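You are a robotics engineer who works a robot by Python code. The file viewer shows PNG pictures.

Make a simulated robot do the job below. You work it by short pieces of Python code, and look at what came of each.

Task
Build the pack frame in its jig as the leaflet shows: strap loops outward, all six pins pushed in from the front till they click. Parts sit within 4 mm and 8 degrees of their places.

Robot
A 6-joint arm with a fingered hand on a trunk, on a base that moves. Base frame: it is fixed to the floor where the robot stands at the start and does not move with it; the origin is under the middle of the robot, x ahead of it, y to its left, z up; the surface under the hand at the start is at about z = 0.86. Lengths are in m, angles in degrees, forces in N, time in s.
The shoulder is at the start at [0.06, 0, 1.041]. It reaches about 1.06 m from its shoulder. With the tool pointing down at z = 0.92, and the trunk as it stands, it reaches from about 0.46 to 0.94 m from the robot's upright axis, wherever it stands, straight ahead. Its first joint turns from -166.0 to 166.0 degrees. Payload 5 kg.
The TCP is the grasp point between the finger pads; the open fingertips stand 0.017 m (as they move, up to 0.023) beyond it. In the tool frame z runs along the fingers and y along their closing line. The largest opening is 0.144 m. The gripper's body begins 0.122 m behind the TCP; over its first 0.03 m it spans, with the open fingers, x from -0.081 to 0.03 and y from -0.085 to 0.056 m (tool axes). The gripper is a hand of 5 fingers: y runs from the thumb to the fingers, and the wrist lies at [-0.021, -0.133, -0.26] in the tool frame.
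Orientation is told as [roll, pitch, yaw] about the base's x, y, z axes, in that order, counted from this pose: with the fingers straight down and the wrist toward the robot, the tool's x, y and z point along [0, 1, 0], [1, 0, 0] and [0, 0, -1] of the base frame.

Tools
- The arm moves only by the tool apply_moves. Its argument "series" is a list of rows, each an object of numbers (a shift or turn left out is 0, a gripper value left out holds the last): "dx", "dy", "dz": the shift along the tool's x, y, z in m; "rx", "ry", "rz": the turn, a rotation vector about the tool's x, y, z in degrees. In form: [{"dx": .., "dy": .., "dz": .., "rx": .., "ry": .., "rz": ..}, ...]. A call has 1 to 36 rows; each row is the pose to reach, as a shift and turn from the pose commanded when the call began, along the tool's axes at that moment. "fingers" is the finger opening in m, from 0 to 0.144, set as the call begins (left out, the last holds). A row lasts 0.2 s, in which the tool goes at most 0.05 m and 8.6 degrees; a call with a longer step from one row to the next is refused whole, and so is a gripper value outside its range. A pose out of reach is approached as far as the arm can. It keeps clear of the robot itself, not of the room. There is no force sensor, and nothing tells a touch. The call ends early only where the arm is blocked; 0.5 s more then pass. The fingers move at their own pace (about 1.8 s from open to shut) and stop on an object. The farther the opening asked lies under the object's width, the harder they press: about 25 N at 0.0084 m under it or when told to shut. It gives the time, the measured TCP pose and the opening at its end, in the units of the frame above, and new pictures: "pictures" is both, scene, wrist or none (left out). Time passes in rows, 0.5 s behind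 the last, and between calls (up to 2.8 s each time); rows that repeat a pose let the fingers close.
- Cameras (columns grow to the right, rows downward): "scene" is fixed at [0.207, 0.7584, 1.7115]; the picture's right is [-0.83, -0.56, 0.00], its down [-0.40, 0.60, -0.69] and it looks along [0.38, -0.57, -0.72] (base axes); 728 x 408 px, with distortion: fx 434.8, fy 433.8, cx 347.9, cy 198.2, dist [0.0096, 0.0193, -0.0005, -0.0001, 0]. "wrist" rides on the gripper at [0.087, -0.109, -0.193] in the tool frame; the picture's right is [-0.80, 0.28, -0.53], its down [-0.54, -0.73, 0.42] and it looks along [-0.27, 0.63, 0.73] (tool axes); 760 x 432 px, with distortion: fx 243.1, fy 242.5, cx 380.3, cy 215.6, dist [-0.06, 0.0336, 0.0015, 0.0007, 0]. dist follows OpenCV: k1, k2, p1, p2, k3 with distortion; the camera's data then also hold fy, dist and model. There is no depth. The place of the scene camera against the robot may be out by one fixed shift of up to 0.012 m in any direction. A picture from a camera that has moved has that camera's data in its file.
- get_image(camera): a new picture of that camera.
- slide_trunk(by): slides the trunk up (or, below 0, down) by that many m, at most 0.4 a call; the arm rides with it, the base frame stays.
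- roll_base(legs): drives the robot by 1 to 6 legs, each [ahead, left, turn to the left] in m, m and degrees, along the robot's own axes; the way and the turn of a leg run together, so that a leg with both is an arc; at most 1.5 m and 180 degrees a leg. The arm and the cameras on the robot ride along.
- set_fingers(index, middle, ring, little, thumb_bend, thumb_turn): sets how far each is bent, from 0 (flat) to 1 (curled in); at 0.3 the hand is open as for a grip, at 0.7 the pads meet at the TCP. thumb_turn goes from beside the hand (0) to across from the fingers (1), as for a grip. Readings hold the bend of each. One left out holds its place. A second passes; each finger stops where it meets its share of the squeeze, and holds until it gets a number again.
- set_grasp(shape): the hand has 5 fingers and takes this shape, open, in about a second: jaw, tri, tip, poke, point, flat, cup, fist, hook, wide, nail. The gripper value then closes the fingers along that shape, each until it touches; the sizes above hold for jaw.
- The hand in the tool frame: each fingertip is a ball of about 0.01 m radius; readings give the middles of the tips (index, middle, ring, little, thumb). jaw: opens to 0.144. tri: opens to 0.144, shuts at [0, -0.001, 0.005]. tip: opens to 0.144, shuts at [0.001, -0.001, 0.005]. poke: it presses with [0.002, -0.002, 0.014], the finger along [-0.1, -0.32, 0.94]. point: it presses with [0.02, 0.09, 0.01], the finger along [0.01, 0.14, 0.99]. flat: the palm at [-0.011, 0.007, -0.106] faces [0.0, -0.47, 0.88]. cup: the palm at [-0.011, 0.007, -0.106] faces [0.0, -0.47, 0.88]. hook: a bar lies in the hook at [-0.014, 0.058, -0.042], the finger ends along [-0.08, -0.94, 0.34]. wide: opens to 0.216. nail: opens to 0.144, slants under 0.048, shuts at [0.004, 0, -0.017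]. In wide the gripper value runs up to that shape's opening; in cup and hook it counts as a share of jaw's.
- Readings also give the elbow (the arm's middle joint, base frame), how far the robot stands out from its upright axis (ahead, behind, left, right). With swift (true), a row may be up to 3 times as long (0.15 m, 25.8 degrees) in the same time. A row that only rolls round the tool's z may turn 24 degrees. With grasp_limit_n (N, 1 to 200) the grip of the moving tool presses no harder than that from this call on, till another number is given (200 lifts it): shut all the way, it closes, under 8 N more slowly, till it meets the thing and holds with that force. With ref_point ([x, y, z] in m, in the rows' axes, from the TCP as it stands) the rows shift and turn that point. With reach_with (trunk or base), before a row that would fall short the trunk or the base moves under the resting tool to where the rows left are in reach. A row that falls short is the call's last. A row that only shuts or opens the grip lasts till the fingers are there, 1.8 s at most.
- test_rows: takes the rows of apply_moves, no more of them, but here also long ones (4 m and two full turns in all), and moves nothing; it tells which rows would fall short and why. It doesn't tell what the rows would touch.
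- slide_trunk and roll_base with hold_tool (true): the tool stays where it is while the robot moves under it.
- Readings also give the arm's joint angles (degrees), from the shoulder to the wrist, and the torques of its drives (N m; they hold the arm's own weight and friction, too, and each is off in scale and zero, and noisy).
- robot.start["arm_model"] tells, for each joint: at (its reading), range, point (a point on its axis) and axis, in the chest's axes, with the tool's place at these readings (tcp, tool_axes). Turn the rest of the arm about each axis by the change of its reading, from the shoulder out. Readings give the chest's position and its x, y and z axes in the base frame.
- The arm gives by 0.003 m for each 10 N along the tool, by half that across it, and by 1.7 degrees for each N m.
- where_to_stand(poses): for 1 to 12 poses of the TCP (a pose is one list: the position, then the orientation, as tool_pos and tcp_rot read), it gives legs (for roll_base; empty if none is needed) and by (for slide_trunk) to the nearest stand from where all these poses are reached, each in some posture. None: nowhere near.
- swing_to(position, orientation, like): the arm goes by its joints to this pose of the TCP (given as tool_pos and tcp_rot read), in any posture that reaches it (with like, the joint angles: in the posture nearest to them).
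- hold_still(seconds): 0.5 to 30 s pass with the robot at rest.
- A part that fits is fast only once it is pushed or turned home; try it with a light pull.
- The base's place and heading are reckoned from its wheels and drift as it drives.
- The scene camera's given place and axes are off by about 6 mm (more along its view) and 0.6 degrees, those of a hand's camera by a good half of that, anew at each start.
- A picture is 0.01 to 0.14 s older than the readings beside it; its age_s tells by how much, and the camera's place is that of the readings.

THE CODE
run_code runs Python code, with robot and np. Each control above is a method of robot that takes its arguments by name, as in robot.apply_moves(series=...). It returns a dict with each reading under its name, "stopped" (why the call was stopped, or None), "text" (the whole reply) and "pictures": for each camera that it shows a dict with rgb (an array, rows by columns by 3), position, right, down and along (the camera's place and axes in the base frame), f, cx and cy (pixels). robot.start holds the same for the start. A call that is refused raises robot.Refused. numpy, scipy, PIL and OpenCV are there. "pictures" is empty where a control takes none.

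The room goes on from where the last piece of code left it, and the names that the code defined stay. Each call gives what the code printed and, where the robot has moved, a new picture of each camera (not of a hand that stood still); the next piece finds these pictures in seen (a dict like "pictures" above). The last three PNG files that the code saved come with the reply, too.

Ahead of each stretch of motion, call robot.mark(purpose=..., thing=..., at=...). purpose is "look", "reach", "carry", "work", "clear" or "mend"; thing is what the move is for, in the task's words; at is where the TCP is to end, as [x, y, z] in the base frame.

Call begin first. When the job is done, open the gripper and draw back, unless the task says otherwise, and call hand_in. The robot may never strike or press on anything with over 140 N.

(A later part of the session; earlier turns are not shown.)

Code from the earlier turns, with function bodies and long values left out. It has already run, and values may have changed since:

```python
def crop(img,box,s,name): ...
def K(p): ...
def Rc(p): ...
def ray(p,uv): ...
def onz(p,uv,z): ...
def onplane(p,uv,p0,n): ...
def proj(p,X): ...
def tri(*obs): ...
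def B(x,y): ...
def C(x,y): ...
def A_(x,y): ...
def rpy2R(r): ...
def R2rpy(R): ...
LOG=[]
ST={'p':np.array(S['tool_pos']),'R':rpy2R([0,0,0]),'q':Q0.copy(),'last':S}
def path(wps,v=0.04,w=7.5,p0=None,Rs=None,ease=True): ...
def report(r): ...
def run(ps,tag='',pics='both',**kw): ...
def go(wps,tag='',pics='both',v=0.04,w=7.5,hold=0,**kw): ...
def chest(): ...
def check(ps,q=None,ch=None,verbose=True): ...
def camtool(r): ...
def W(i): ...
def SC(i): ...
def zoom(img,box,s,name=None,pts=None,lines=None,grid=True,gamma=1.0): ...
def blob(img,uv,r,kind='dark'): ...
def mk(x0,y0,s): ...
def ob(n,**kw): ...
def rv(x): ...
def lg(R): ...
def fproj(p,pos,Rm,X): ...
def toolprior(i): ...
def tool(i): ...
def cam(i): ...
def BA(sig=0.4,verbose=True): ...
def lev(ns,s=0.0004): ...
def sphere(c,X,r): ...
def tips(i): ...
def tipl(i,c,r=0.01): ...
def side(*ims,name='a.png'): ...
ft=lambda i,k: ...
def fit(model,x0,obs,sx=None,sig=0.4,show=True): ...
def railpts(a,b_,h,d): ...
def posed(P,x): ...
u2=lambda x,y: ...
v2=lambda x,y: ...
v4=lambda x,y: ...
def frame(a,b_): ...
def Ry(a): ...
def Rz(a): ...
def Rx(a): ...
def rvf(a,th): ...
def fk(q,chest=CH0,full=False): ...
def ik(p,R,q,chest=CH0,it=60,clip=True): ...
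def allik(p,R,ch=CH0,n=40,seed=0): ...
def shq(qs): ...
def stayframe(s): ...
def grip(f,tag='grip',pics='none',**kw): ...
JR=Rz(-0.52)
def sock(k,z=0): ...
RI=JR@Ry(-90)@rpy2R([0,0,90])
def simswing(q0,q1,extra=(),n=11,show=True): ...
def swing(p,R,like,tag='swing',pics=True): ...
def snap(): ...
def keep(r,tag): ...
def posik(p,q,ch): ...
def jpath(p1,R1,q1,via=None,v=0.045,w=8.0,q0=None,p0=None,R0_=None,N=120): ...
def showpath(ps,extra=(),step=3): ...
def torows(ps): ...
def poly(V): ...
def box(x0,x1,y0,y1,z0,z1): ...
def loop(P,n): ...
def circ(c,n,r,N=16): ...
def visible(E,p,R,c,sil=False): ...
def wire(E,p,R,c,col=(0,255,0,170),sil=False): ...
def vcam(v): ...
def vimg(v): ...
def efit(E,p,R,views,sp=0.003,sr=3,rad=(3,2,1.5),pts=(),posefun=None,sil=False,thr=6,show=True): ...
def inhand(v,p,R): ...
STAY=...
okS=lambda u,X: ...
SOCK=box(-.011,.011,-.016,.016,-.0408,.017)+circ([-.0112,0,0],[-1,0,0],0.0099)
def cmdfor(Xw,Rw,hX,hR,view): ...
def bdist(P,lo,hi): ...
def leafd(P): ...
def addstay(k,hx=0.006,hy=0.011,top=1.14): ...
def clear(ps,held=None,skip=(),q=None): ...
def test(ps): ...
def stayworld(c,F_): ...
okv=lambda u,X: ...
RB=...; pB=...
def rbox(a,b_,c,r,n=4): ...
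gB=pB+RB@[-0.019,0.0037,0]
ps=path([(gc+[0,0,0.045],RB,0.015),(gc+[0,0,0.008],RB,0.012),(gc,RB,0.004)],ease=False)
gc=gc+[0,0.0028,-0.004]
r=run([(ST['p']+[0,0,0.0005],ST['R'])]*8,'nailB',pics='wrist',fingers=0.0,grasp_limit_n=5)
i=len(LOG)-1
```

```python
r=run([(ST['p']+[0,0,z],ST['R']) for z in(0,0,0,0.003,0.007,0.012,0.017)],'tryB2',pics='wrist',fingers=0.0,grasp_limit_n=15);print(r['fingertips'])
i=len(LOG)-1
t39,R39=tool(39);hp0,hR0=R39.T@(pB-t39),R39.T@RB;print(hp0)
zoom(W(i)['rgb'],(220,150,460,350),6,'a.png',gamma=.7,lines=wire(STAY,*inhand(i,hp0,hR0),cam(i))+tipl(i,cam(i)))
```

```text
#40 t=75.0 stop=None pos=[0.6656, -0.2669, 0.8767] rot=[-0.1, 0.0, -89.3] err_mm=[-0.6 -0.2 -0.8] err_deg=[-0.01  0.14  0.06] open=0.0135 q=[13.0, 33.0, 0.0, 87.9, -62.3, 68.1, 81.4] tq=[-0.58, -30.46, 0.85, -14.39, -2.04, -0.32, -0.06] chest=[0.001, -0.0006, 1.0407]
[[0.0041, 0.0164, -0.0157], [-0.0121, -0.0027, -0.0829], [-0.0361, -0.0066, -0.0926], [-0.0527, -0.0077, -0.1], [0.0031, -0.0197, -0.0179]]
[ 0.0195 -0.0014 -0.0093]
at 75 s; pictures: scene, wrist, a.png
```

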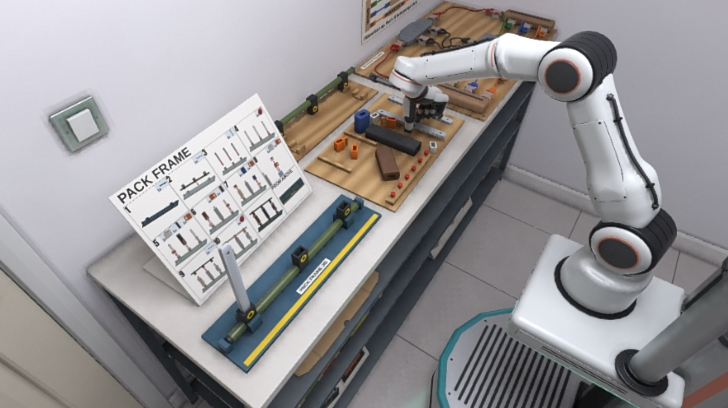

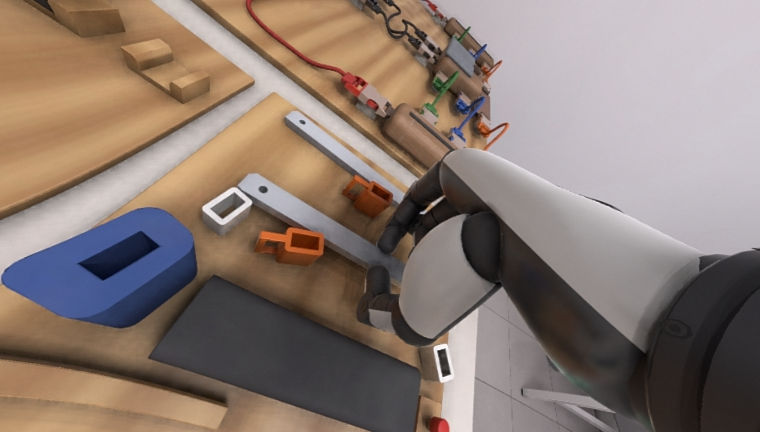

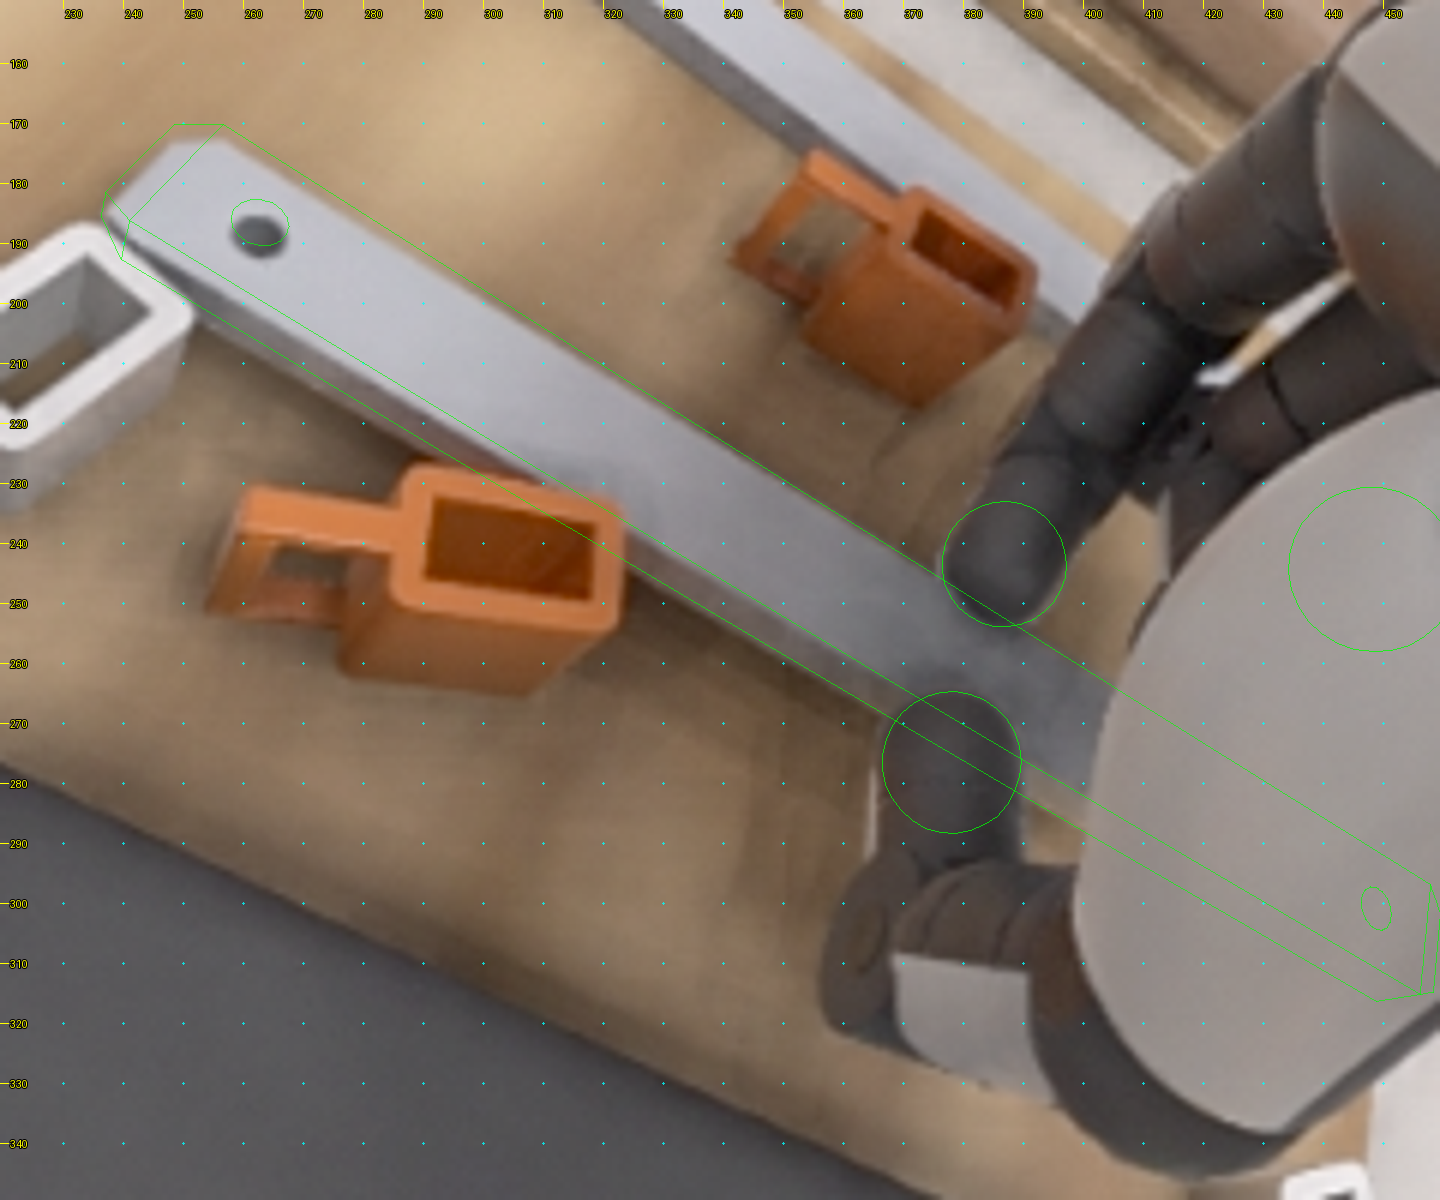

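```python
def heldstay(hp,hR): return [[*(hp+hR@[s,0,0]),0.011] for s in np.linspace(-0.115,0.115,11)]
hp,hR=hp0,hR0
pre=sock('M',0.017+0.14+0.04)+[0.009,0,0]
q1=[q for q in allik(pre,RI,chest()) if q[5]<0][0];print(q1)
up=ST['p']+[0,0,0.05]
ps0=path([(up,ST['R'],0.012)],ease=False)
ps,qq=jpath(pre,RI,q1,via=[[0.66,-0.24,1.12],[0.60,0.15,1.14]],p0=up,R0_=ST['R'],w=8.0)
ps=ps0+ps;clear(ps,heldstay(hp,hR));test(ps)
print(blob(W(40)['rgb'],(262.5,189),6),blob(seen['wrist']['rgb'],(262.5,189),6))
```

```text
[-33.529    4.1763   0.     129.961    9.3302 -51.5036 -73.387 ]
rows 31 ikerr 0.0 qend [-34.   4.   0. 130.   9. -52. -73.] maxstep 11.0 clear(d,row,sphere) {'table': (0.003, 0, 1), 'rail': (0.034, 30, 34), 'tray': (-0.029, 0, 1), 'blue': (0.04, 6, 34)}
every row is in reach
(np.float64(262.78), np.float64(189.04)) (np.float64(262.78), np.float64(189.04))
at 75 s; pictures: scene, wrist
```

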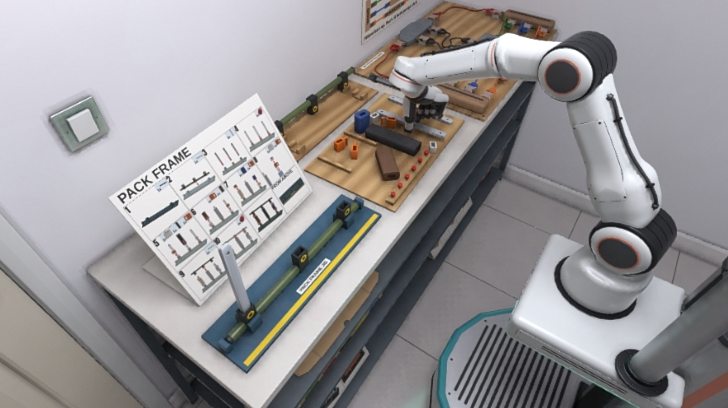

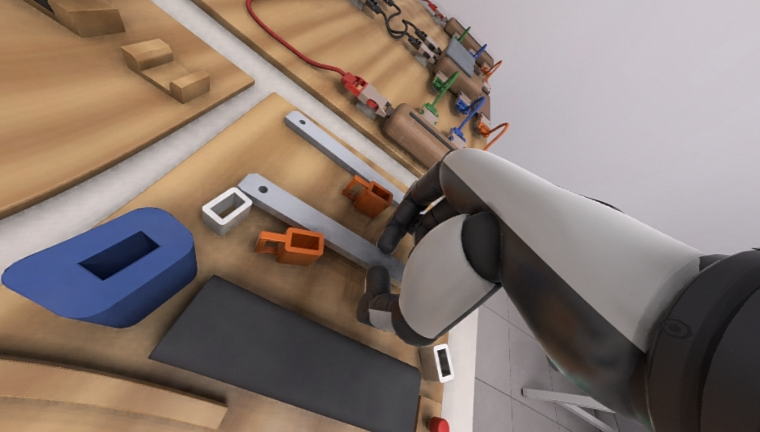

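```python
robot.mark(purpose='carry',thing='second stay',at=(sock('M')+[0.009,0,0.123]).tolist())
r=run(ps0,'liftB2');i0=len(LOG)-1
u=blob(W(i0)['rgb'],(262.8,189),6);print(u,r['opening'])
if np.hypot(u[0]-262.8,u[1]-189)<2.5 and r['opening']>0.011:
    r=run(ps[len(ps0):],'toM');print(r['fingertips']);i=len(LOG)-1
    hp,hR=efit(STAY,hp0,hR0,[(i,lambda u,X:X[0]>0.02)],posefun=inhand,sil=True,sp=0.001,sr=2,rad=(5,3,2,1.5))
    sp_,sR_=efit(SOCK,sock('M'),JR,[(i,lambda u,X:X[2]>-0.02)],sp=0.001,sr=0.3);print(sp_)
    pw,Rw=inhand(i,hp,hR);print(hp,np.degrees(lg(hR)),'tip',pw+Rw@[0.12,0,0],'rot err',np.degrees(lg(Rw@RI.T)))
    zoom(W(i)['rgb'],(130,90,420,310),5,'a.png',gamma=.7,lines=wire(STAY,pw,Rw,cam(i))+wire(SOCK,sp_,sR_,cam(i)))
    side(zoom(SC(i0)['rgb'],(360,85,460,145),8,lines=wire(STAY,*inhand(i0,hp,hR),cam('S'))),zoom(SC(i)['rgb'],(260,140,330,280),6,lines=wire(STAY,pw,Rw,cam('S'))),name='b.png')
```

```text
#41 t=76.5 stop=None pos=[0.6646, -0.2676, 0.928] rot=[-0.1, 0.0, -89.3] err_mm=[-1.6 -0.9  0.5] err_deg=[-0.01  0.14  0.06] open=0.0135 q=[13.0, 29.7, 0.0, 85.5, -61.8, 73.1, 75.2] tq=[-0.03, -28.52, 0.31, -15.47, -1.97, -0.44, -0.01] chest=[0.0009, -0.0005, 1.0407]
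(np.float64(262.71), np.float64(189.12)) 0.0135
#42 t=82.8 stop=None pos=[0.6429, 0.3436, 1.1158] rot=[-90.1, 0.0, 89.5] err_mm=[-1.2  0.   3.6] err_deg=[-0.   -0.1   0.02] open=0.0134 q=[-33.4, 3.5, 0.0, 130.2, 8.9, -51.0, -73.3] tq=[0.25, -19.06, 0.56, -16.43, 0.1, -3.17, 0.14] chest=[0.0003, 0.0008, 1.0406]
[[0.0041, 0.0164, -0.0157], [-0.0121, -0.0027, -0.0829], [-0.0361, -0.0066, -0.0926], [-0.0527, -0.0077, -0.1], [0.0031, -0.0197, -0.0179]]
efit [(42, 92, 0.13)] d [-0.4 -0.   0.8] [ 1.22 -2.26  0.2 ] sd [0.32 0.49 0.8 ] [1.62 0.66 0.41] []
efit [(42, 123, 0.17)] d [1.4 1.3 0.3] [ 0.02  0.28 -0.11] sd [0.45 0.27 0.26] [0.22 0.24 0.25] []
[0.6365 0.3449 0.9155]
[ 0.0191 -0.0015 -0.0085] [ 1.2731 -2.1664  0.1898] tip [0.6385 0.3435 0.9748] rot err [ 0.2532 -2.2372 -1.2975]
at 83 s; pictures: scene, wrist, a.png, b.png
```

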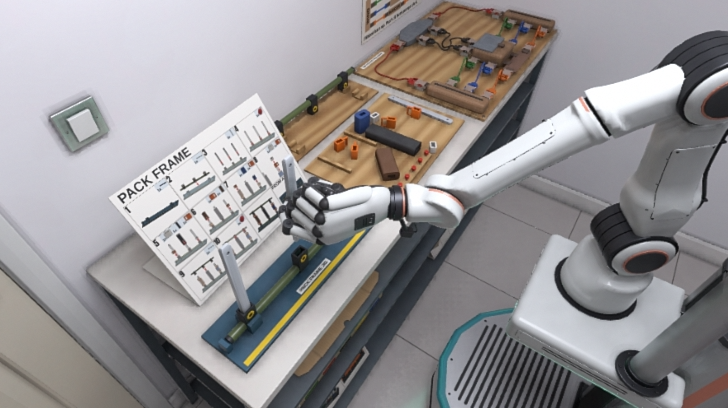

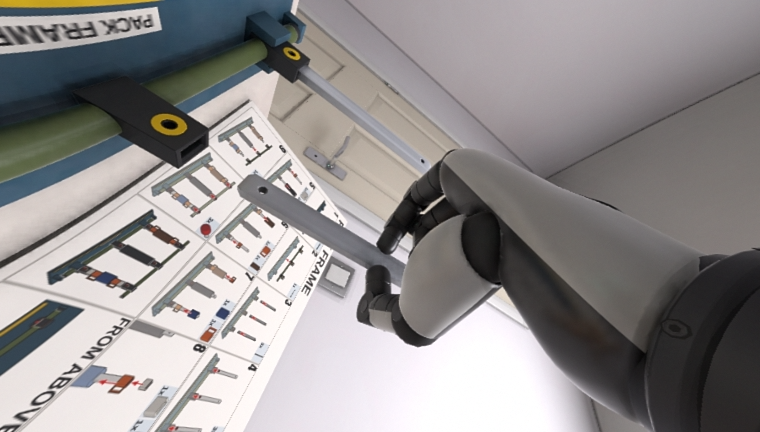

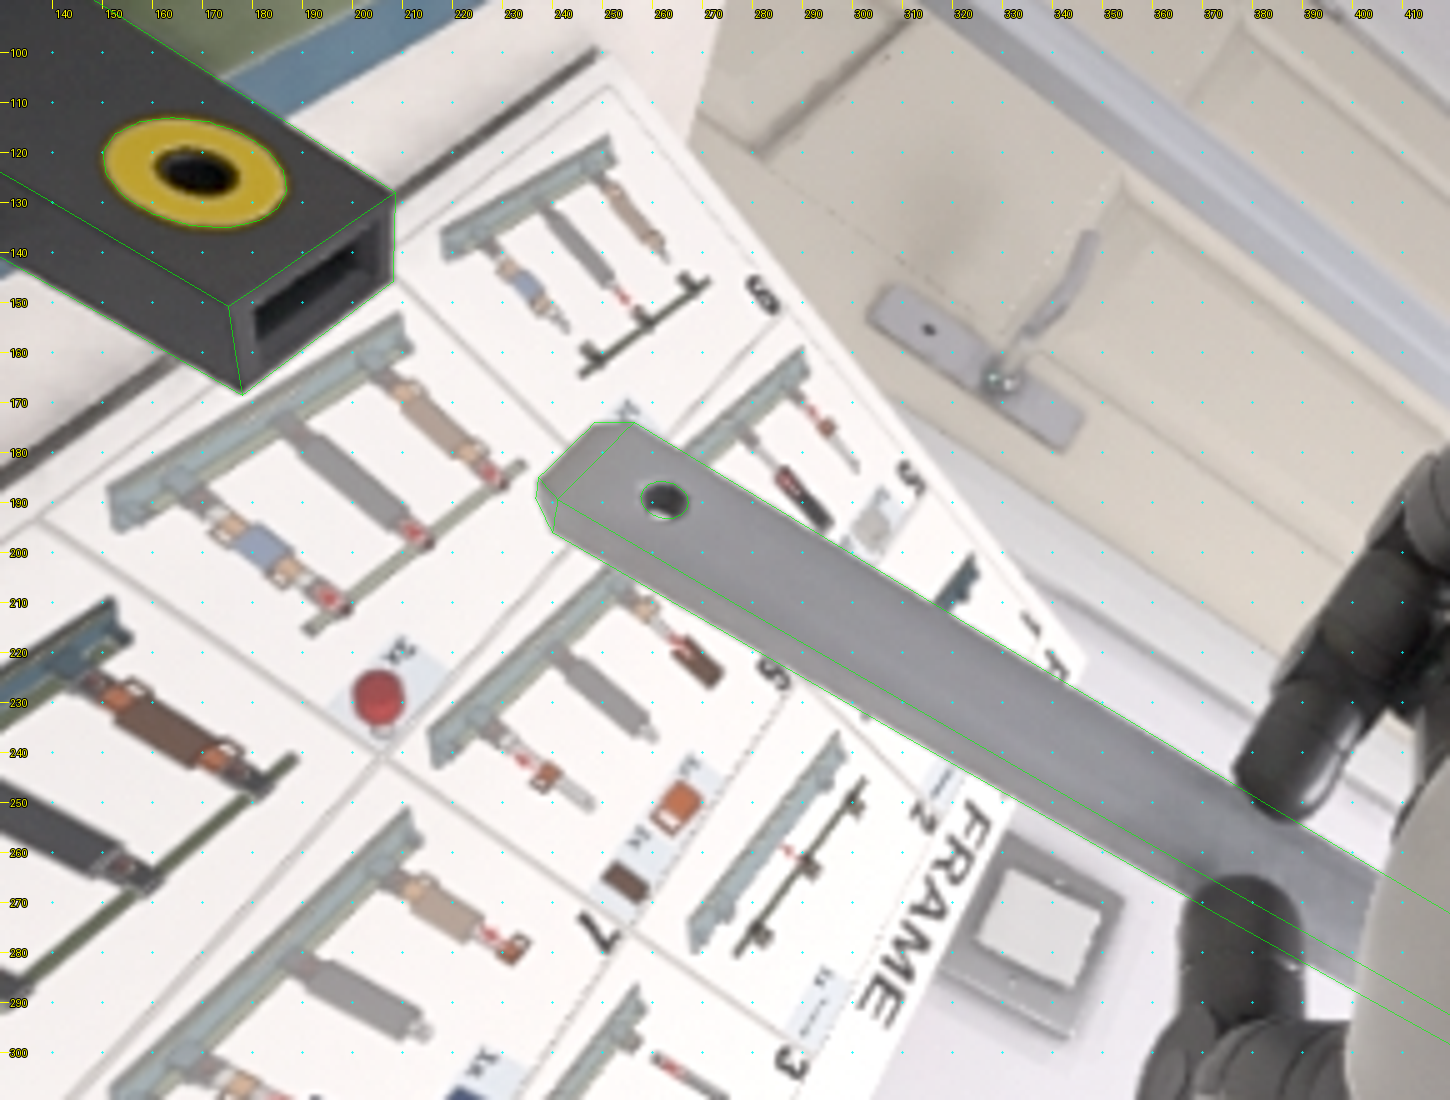

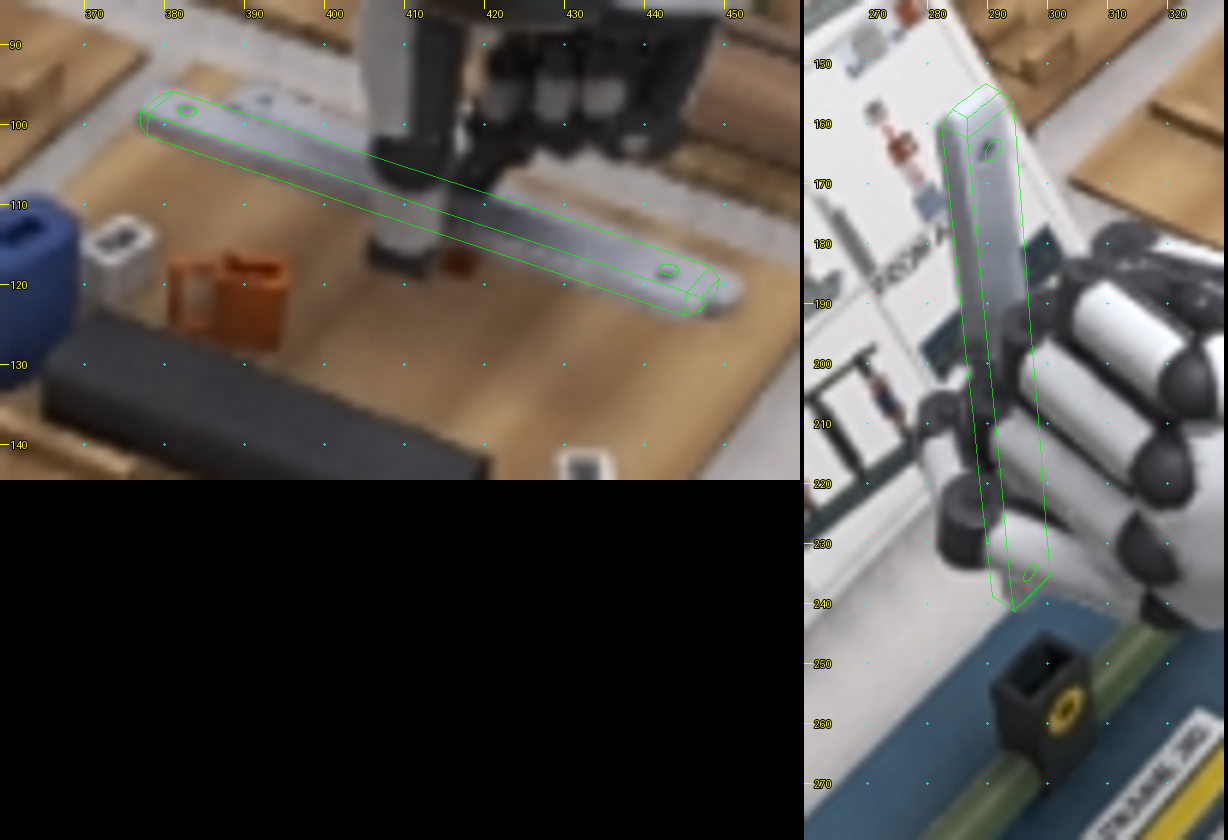

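```python
hp,hR=efit(STAY,hp,hR,[(42,lambda u,X:X[0]>0.02),('S42',lambda u,X:X[0]<-0.05)],posefun=inhand,sil=True,sp=0.001,sr=1.5,pts=[('S42',[-.103,0,-.005],blob(SC(42)['rgb'],(290.3,164),2),.5)])
print(hp,np.degrees(lg(hR)))
def tomouth(k,view,hp,hR,sp_):
    pc,Rcm=cmdfor(np.array([sp_[0],sp_[1],sp_[2]+0.017+0.004]),RI,hp+hR@[0.12,0,0],hR,view)
    r=go([(pc,Rcm,0.015)],'mouth'+k);i=len(LOG)-1
    h2,hR2=efit(STAY,hp,hR,[(i,lambda u,X:0.02<X[0]<0.114)],posefun=inhand,sil=True,sp=0.0005,sr=0.4)
    pw,Rw=inhand(i,h2,hR2)
    s2,sR2=efit(SOCK,sock(k)+[0.0005,0.0005,0.0003],JR,[(i,lambda u,X:-0.014<X[2]<0.016 or X[0]<-0.01)],sp=0.001,sr=0.2);tip=pw+Rw@[0.12,0,0]
    print('socket',s2,'tip',tip,'diff mm',(tip-s2)*1e3,np.degrees(lg(Rw@RI.T)))
    u=proj(cam(i),tip).astype(int)
    zoom(W(i)['rgb'],(u[0]-70,u[1]-55,u[0]+70,u[1]+55),8,'a.png',gamma=.7,lines=wire(STAY,pw,Rw,cam(i))+wire(SOCK,s2,sR2,cam(i)))
    return tip-s2
d=tomouth('M',42,hp,hR,sp_-[0.0004,0.0002,0])
```

```text
efit [(42, 91, 0.1), ('S42', 17, 0.41)] d [-0.   0.4  0.7] [ 0.28  0.35 -0.21] sd [0.26 0.27 0.47] [1.28 0.27 0.2 ] [[0.2, 0.0]]
[ 0.0191 -0.001  -0.0078] [ 1.5486 -1.8148 -0.0341]
#43 t=84.1 stop=None pos=[0.6455, 0.3445, 1.0744] rot=[-88.2, 0.2, 91.1] err_mm=[-0.8 -0.6  0.7] err_deg=[-0.18 -0.09  0.05] open=0.0134 q=[-31.8, 7.7, 0.0, 130.8, 6.0, -55.3, -68.5] tq=[0.06, -20.92, 0.89, -15.61, 0.25, -2.98, 0.11] chest=[0.0004, 0.0008, 1.0406]
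efit [(43, 78, 0.16)] d [-0.1  0.1  0.2] [ 0.04 -0.12  0.07] sd [0.25 0.28 0.42] [0.4  0.33 0.23] []
efit [(43, 99, 0.21)] d [0.7 0.5 1. ] [-0.01  0.08  0.04] sd [0.51 0.33 0.28] [0.17 0.18 0.19] []
socket [0.6363 0.3446 0.9165] tip [0.6377 0.3437 0.9353] diff mm [ 1.3954 -0.934  18.8446] [-0.1134 -0.1718  0.0518]
at 84 s; pictures: scene, wrist, a.png
```

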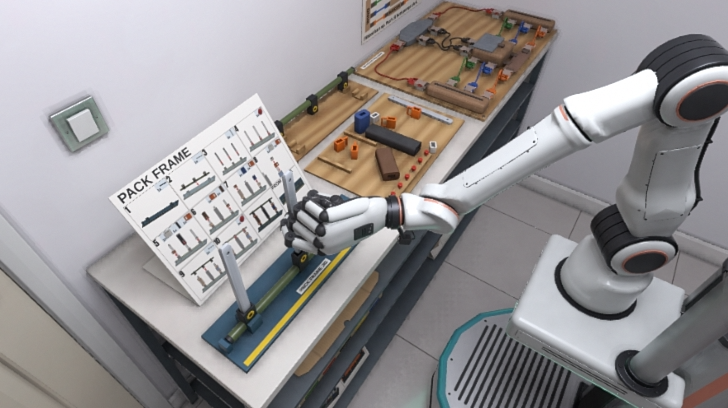

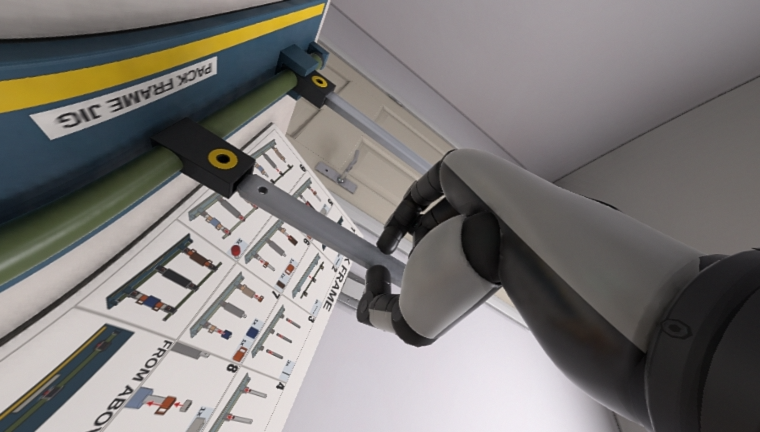

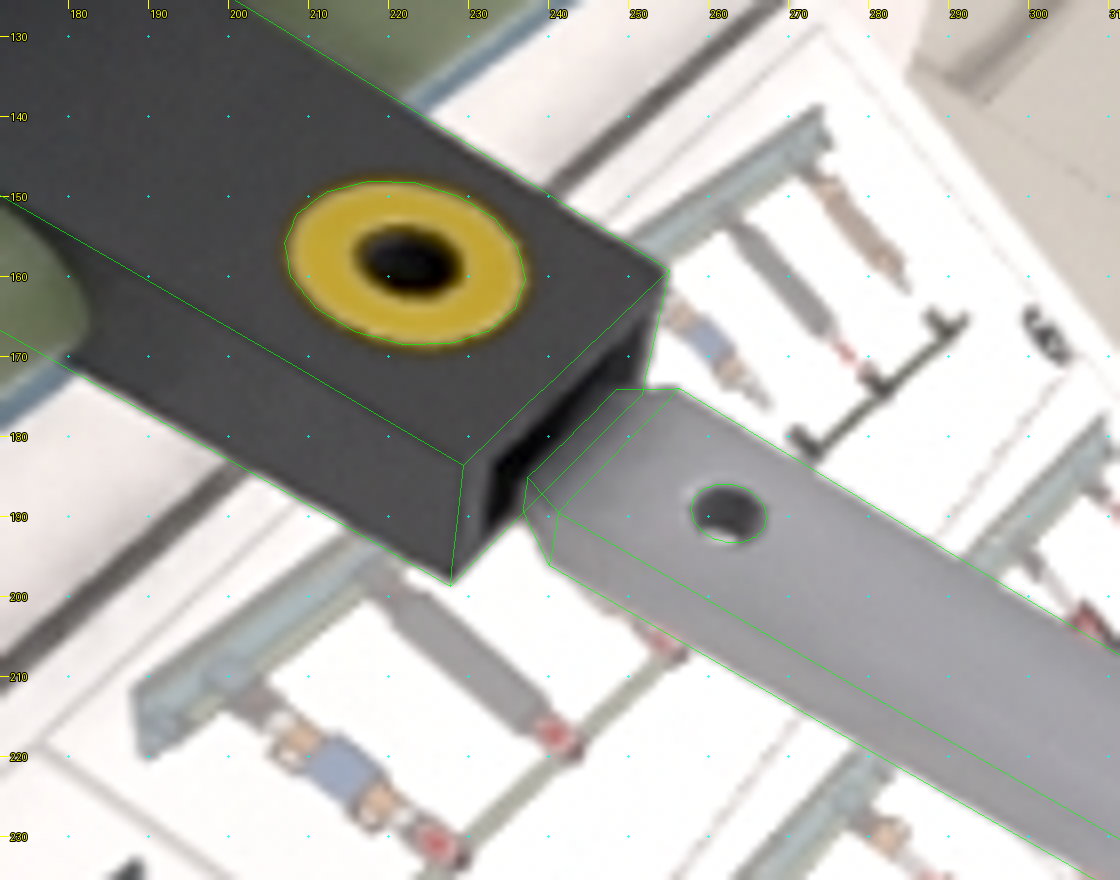

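```python
def pushin(k,d,extra=0.002):
    p=ST['p']-[d[0],d[1],0];dz=d[2]+0.017+extra
    robot.mark(purpose='work',thing='stay',at=(p-[0,0,dz]).tolist())
    r=go([(p+[0,0,-0.002],None,0.003),(p+[0,0,-dz],None,0.008)],'in'+k);i=len(LOG)-1
    pw,Rw=inhand(i,hp,hR);print('tip',pw+Rw@[0.12,0,0]);u=proj(cam(i),sock(k)).astype(int)
    zoom(W(i)['rgb'],(u[0]-60,u[1]-50,u[0]+150,u[1]+120),5,'a.png',gamma=.6,lines=wire(STAY,pw,Rw,cam(i))+wire(SOCK,sock(k),JR,cam(i)))
pushin('M',d)
```

```text
#44 t=85.6 stop=None pos=[0.645, 0.3465, 1.038] rot=[-88.3, 0.1, 91.2] err_mm=[0.1 0.5 2.1] err_deg=[-0.07 -0.19  0.15] open=0.0132 q=[-32.1, 12.6, 0.0, 131.6, 9.0, -62.2, -67.7] tq=[-0.45, -17.95, 0.76, -12.15, 0.31, -1.87, 0.28] chest=[0.0003, 0.0007, 1.0406]
tip [0.6365 0.3454 0.8983]
at 86 s; pictures: scene, wrist, a.png
```

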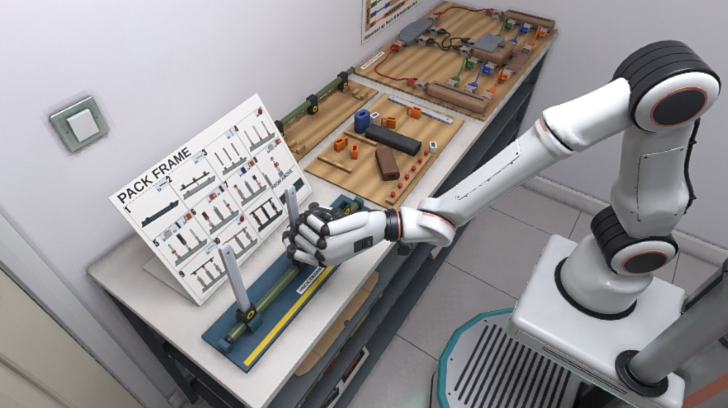

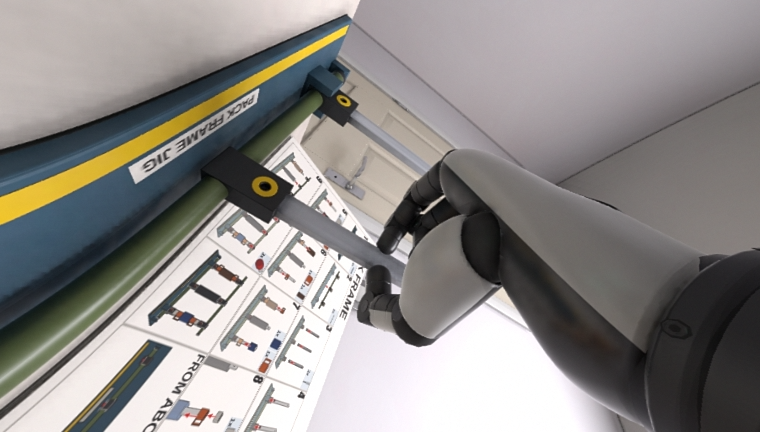

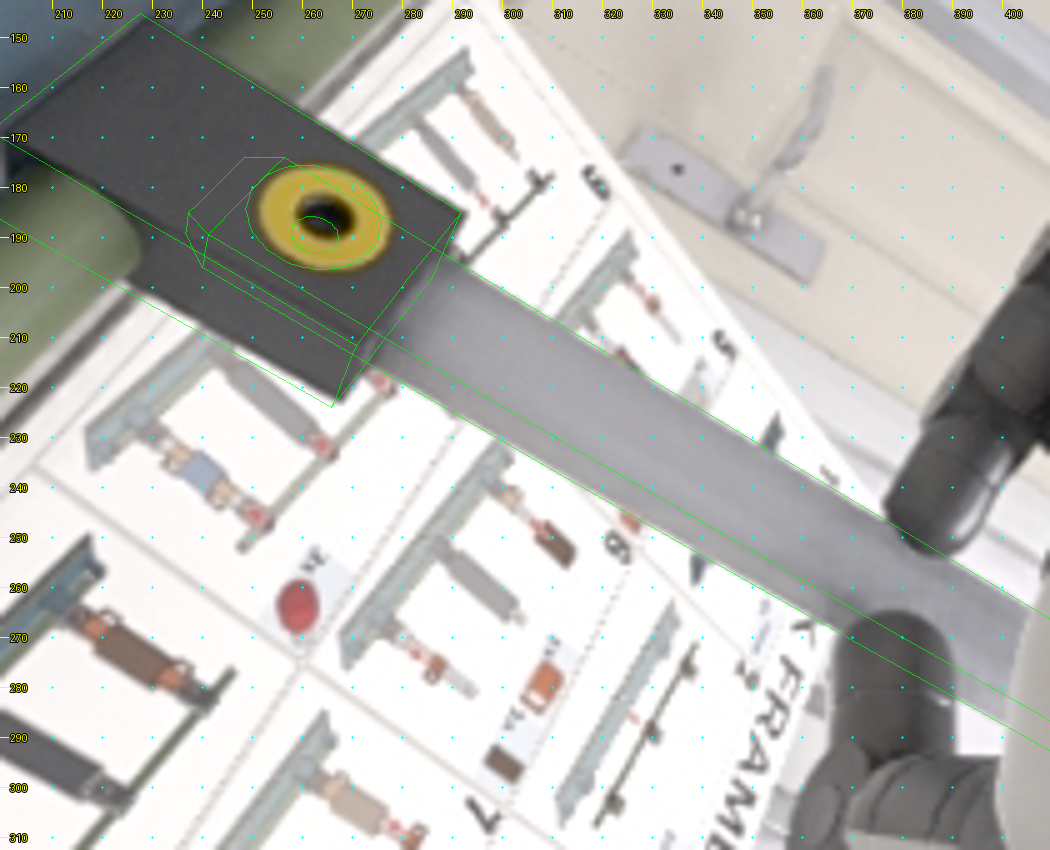

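```python
addstay('M')
print([onz(cam(23),u,0.868).round(3) for u in[(355,160),(368,175),(385,190)]],[onz(cam(23),u,0.895).round(3) for u in[(358,150),(390,178)]])
pC,RC=stayworld(*stayframe('C')[:2]);pC[2]=0.8714
pC,RC=efit(STAY,pC,RC,[(36,lambda u,X:u[0]<335),(28,lambda u,X:u[0]<320),(40,lambda u,X:u[0]<340)],sp=[0.001,0.001,0.0005],sr=[0.1,0.1,0.5],sil=True);print(pC,R2rpy(RC))
RC=rpy2R([0,0,R2rpy(RC)[2]]);gC=pC+RC@[-0.0405,0.001,0];gC[2]=0.861
robot.mark(purpose='clear',thing='second stay',at=(ST['p']+[-0.05,0,0]).tolist())
r=grip(0.034,'relM')
back=ST['p']+[-0.045,0,0.005]
ps0=path([(back,ST['R'],0.025)],ease=False)
q1=[q for q in allik(gC+[0,0,0.06],RC,chest()) if q[5]>0][0]
ps,qq=jpath(gC+[0,0,0.06],RC,q1,via=[[0.55,0.15,1.12],[0.64,-0.34,1.1]],p0=back,R0_=ST['R'],w=8.3)
ps=ps0+ps;clear(ps)
if test(ps):
    robot.mark(purpose='reach',thing='third stay',at=gC.tolist())
    r=run(ps,'overC');i=len(LOG)-1
    zoom(W(i)['rgb'],(200,130,480,370),5,'a.png',gamma=.8,lines=wire(STAY,pC,RC,cam(i))+tipl(i,cam(i)))
```

```text
[array([ 0.723, -0.463,  0.868]), array([ 0.693, -0.455,  0.868]), array([ 0.657, -0.452,  0.868])] [array([ 0.728, -0.454,  0.895]), array([ 0.666, -0.45 ,  0.895])]
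efit [(36, 40, 0.42), (28, 48, 0.19), (40, 49, 0.42)] d [-0.1 -1.4 -0.4] [-0.    0.03 -0.42] sd [0.3  0.47 0.41] [0.1  0.1  0.26] []
[ 0.705  -0.3671  0.871 ] [ -0.0069  -0.0035 -92.5487]
#45 t=87.3 stop=None pos=[0.6451, 0.3454, 1.0351] rot=[-88.1, 0.3, 91.4] err_mm=[ 0.2 -0.6 -0.8] err_deg=[-0.28  0.01  0.35] open=0.0335 q=[-32.1, 12.7, 0.0, 131.7, 9.0, -62.2, -67.7] tq=[-0.25, -20.93, 0.81, -14.22, 0.19, -2.98, 0.13] chest=[0.0004, 0.0008, 1.0406]
   tips [0.0026, 0.0268, -0.0151] [-0.0129, -0.0049, -0.0668] [0.0028, -0.029, -0.0182]
rows 28 ikerr 0.0 qend [ 22.  36.   0.  77. -61.  71.  70.] maxstep 7.0 clear(d,row,sphere) {'table': (0.037, 27, 0), 'tray': (0.005, 27, 2), 'stayM': (0.007, 0, 2)}
every row is in reach
#46 t=94.2 stop=None pos=[0.6625, -0.3663, 0.9223] rot=[-0.2, -0.1, -92.5] err_mm=[-2.   0.   1.3] err_deg=[-0.09  0.2   0.05] open=0.0335 q=[21.5, 35.6, 0.0, 77.1, -60.7, 71.5, 69.7] tq=[-0.51, -31.17, 0.58, -15.83, -1.98, -0.75, -0.13] chest=[0.002, -0.0004, 1.041]
at 94 s; pictures: scene, wrist, a.png
```

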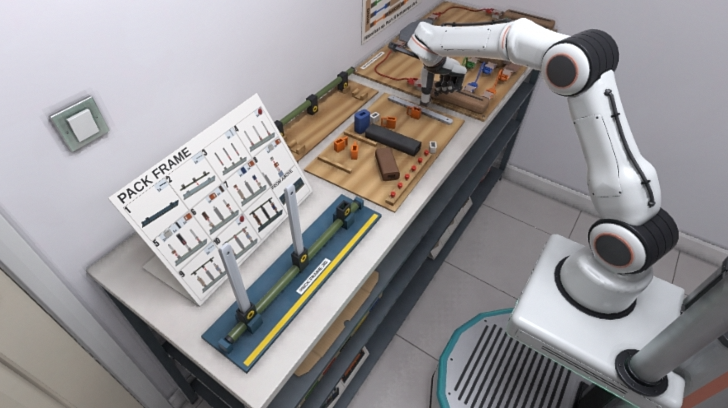

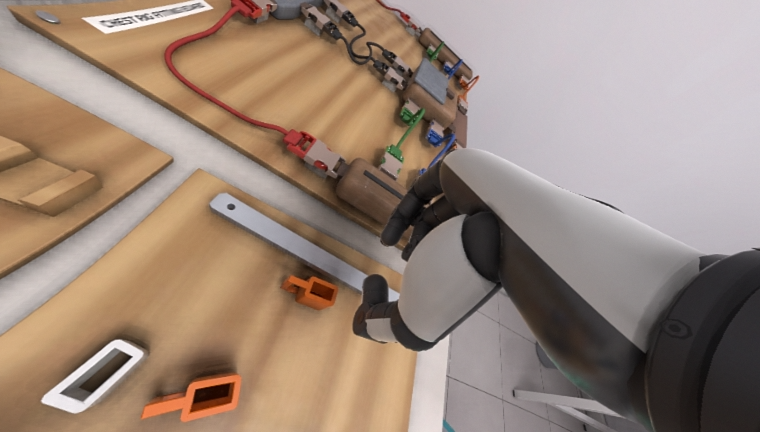

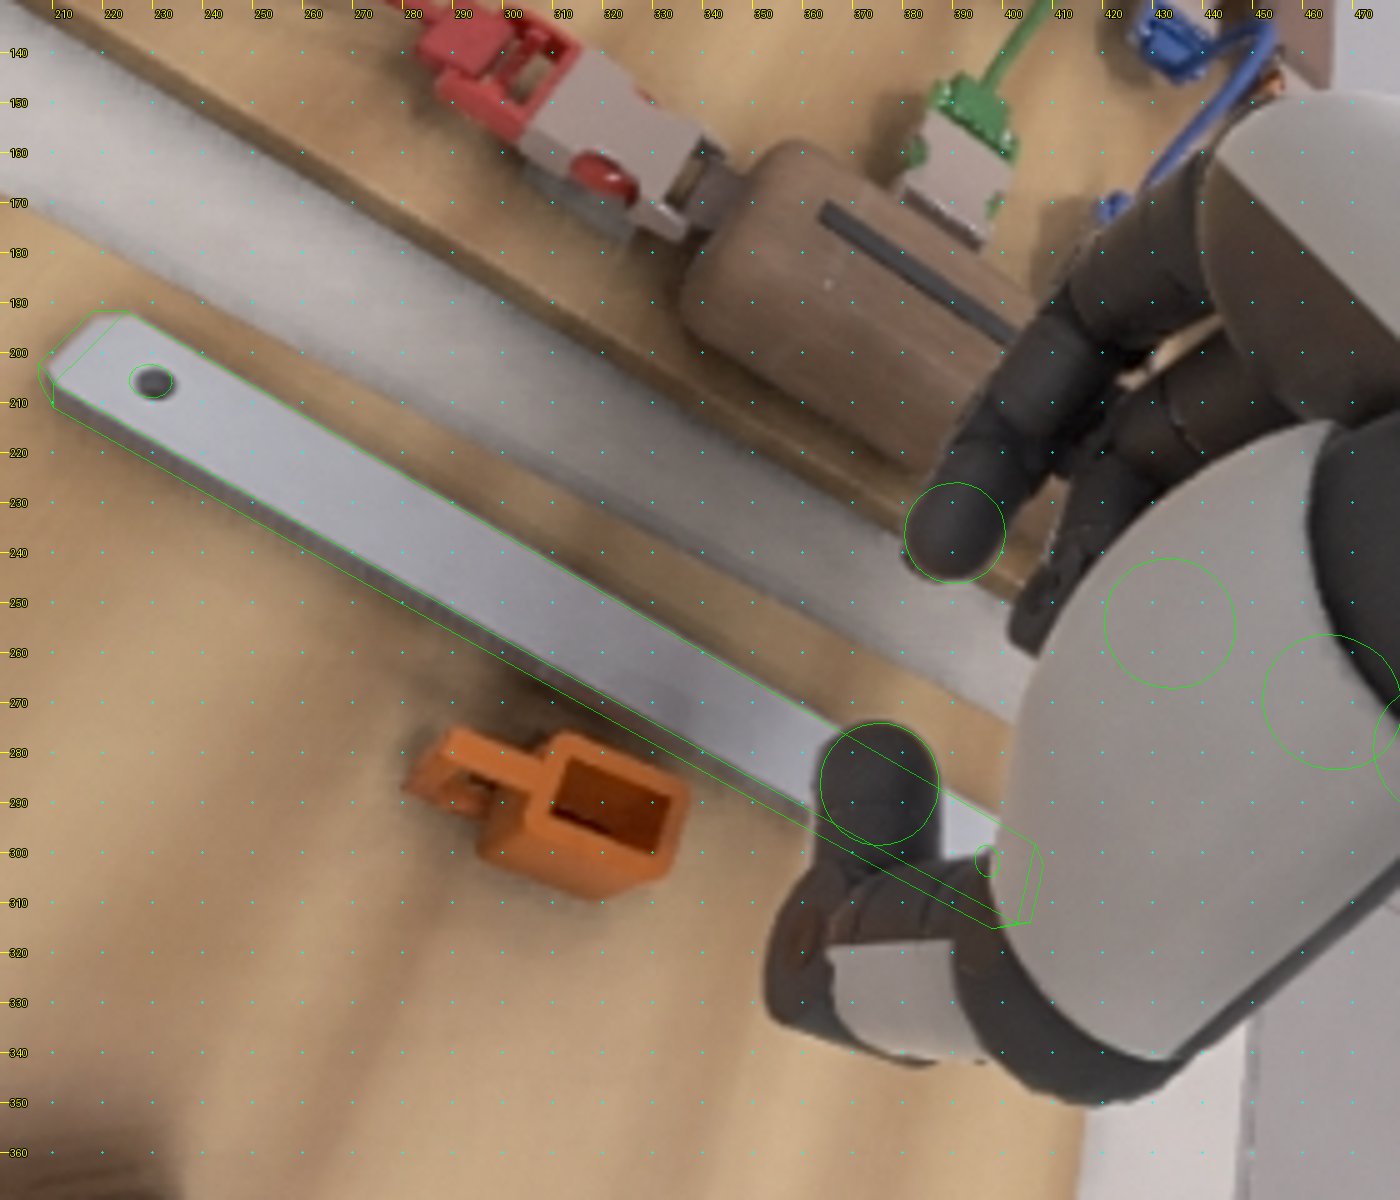

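```python
print(onz(cam(46),(337.5,290),0.899),onz(cam(46),(333,304),0.899))
gc=gC+[0.0,0,-0.0005]
ps=path([(gc+[0,0,0.008],RC,0.02),(gc,RC,0.004)],ease=False)
r=run(ps,'downC',pics='none')
r=run([(ST['p'],ST['R'])]*5,'nailC',pics='wrist',fingers=0.0,grasp_limit_n=5);print(r['fingertips']);i0=len(LOG)-1
r=run([(ST['p']+[0,0,z],ST['R']) for z in(0,0,0,0.003,0.007,0.012,0.017)],'tryC',pics='wrist',fingers=0.0,grasp_limit_n=25);print(r['fingertips'])
i=len(LOG)-1
t39,R39=tool(i0);hp0,hR0=R39.T@(pC-t39),R39.T@RC;print(hp0)
side(zoom(W(i0)['rgb'],(200,140,440,350),3.2,gamma=.7,lines=wire(STAY,*inhand(i0,hp0,hR0),cam(i0))),zoom(W(i)['rgb'],(200,140,440,350),3.2,gamma=.7,lines=wire(STAY,*inhand(i,hp0,hR0),cam(i))+tipl(i,cam(i))))
```

```text
[ 0.6835 -0.3365  0.899 ] [ 0.6829 -0.323   0.899 ]
#47 t=95.7 stop=None pos=[0.6631, -0.3677, 0.8626] rot=[-0.2, -0.1, -92.5] err_mm=[-1.4 -1.4  2.1] err_deg=[-0.09  0.2   0.05] open=0.0337 q=[21.6, 39.4, 0.0, 79.9, -61.6, 65.5, 76.9] tq=[-0.13, -30.29, 0.71, -13.68, -1.77, -0.5, -0.1] chest=[0.0019, -0.0004, 1.041]
#48 t=97.2 stop=None pos=[0.6637, -0.3674, 0.8607] rot=[-0.2, -0.1, -92.5] err_mm=[-0.8 -1.1  0.2] err_deg=[-0.09  0.2   0.05] open=0.0171 q=[21.6, 39.4, 0.0, 80.0, -61.5, 65.5, 76.9] tq=[-0.5, -30.63, 0.52, -14.37, -1.56, -0.45, -0.12] chest=[0.0019, -0.0005, 1.0409]
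[[0.0048, 0.017, -0.0161], [-0.0122, -0.0061, -0.0722], [-0.0353, -0.0105, -0.0816], [-0.0505, -0.0104, -0.091], [0.0032, -0.0212, -0.0181]]
#49 t=98.9 stop=None pos=[0.6634, -0.3665, 0.8789] rot=[-0.2, 0.0, -92.5] err_mm=[-1.1 -0.2  1.4] err_deg=[0.01 0.2  0.05] open=0.0136 q=[21.5, 38.2, 0.0, 79.3, -61.2, 67.2, 74.8] tq=[-0.56, -31.17, 0.6, -15.67, -1.99, -0.56, -0.1] chest=[0.002, -0.0004, 1.041]
[[0.0041, 0.0159, -0.0164], [-0.0127, -0.0028, -0.0834], [-0.036, -0.006, -0.092], [-0.052, -0.0073, -0.1006], [0.0031, -0.0196, -0.0182]]
[ 0.0419 -0.0027 -0.0104]
at 99 s; pictures: scene, wrist, a.png
```

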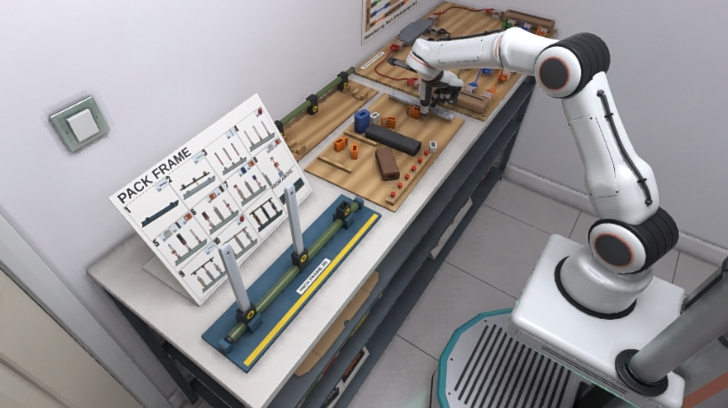

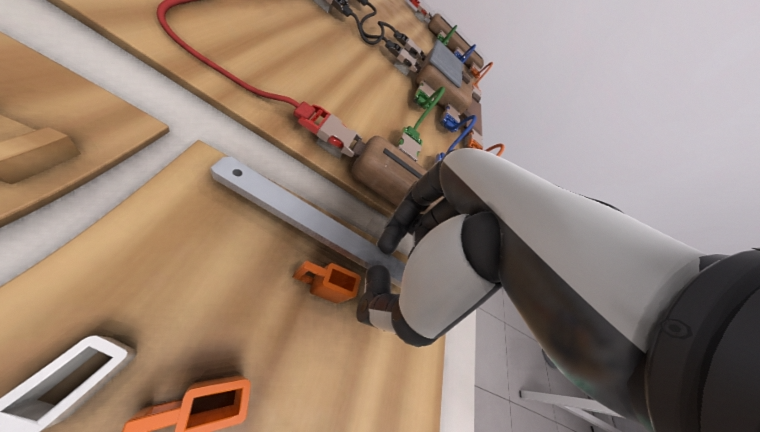

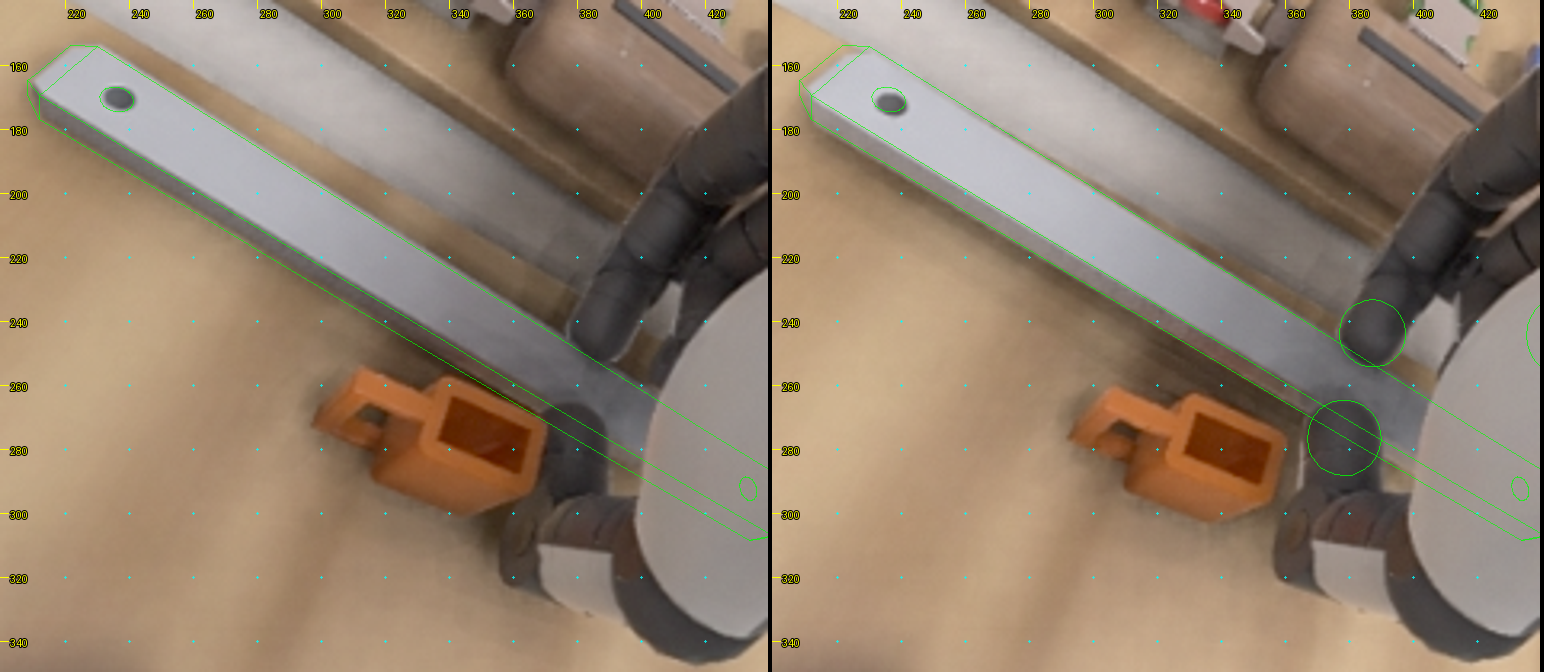

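```python
hp,hR=hp0,hR0
pre=sock('R',0.017+0.162+0.035)+[0.009,0,0]
q1=[q for q in allik(pre,RI,chest()) if q[5]<0][0];print(q1,shq(allik(pre+[0,0,-0.07],RI,chest())))
up=ST['p']+[0,0,0.04]
ps0=path([(up,ST['R'],0.014)],ease=False)
ps,qq=jpath(pre,RI,q1,via=[[0.66,-0.35,1.12],[0.63,-0.03,1.15]],p0=up,R0_=ST['R'],w=8.0)
ps=ps0+ps;clear(ps,heldstay(hp,hR));okk=test(ps)
print(min((p+R@(hp+hR@[.12,0,0]))[2] for p,R in ps[8:]))
```

```text
[ -7.7103  -7.5249   0.     139.7462 -23.815  -57.8394 -46.5939] [ -8   2 142 -15 -70 -52] | [ -8   2 142 127  70  89]
rows 29 ikerr 0.0 qend [ -8.  -8.   0. 140. -24. -58. -47.] maxstep 6.0 clear(d,row,sphere) {'table': (0.007, 0, 0), 'rail': (0.028, 28, 34), 'tray': (-0.025, 0, 2)}
every row is in reach
0.9673488352366941
at 99 s; pictures: scene, wrist
```

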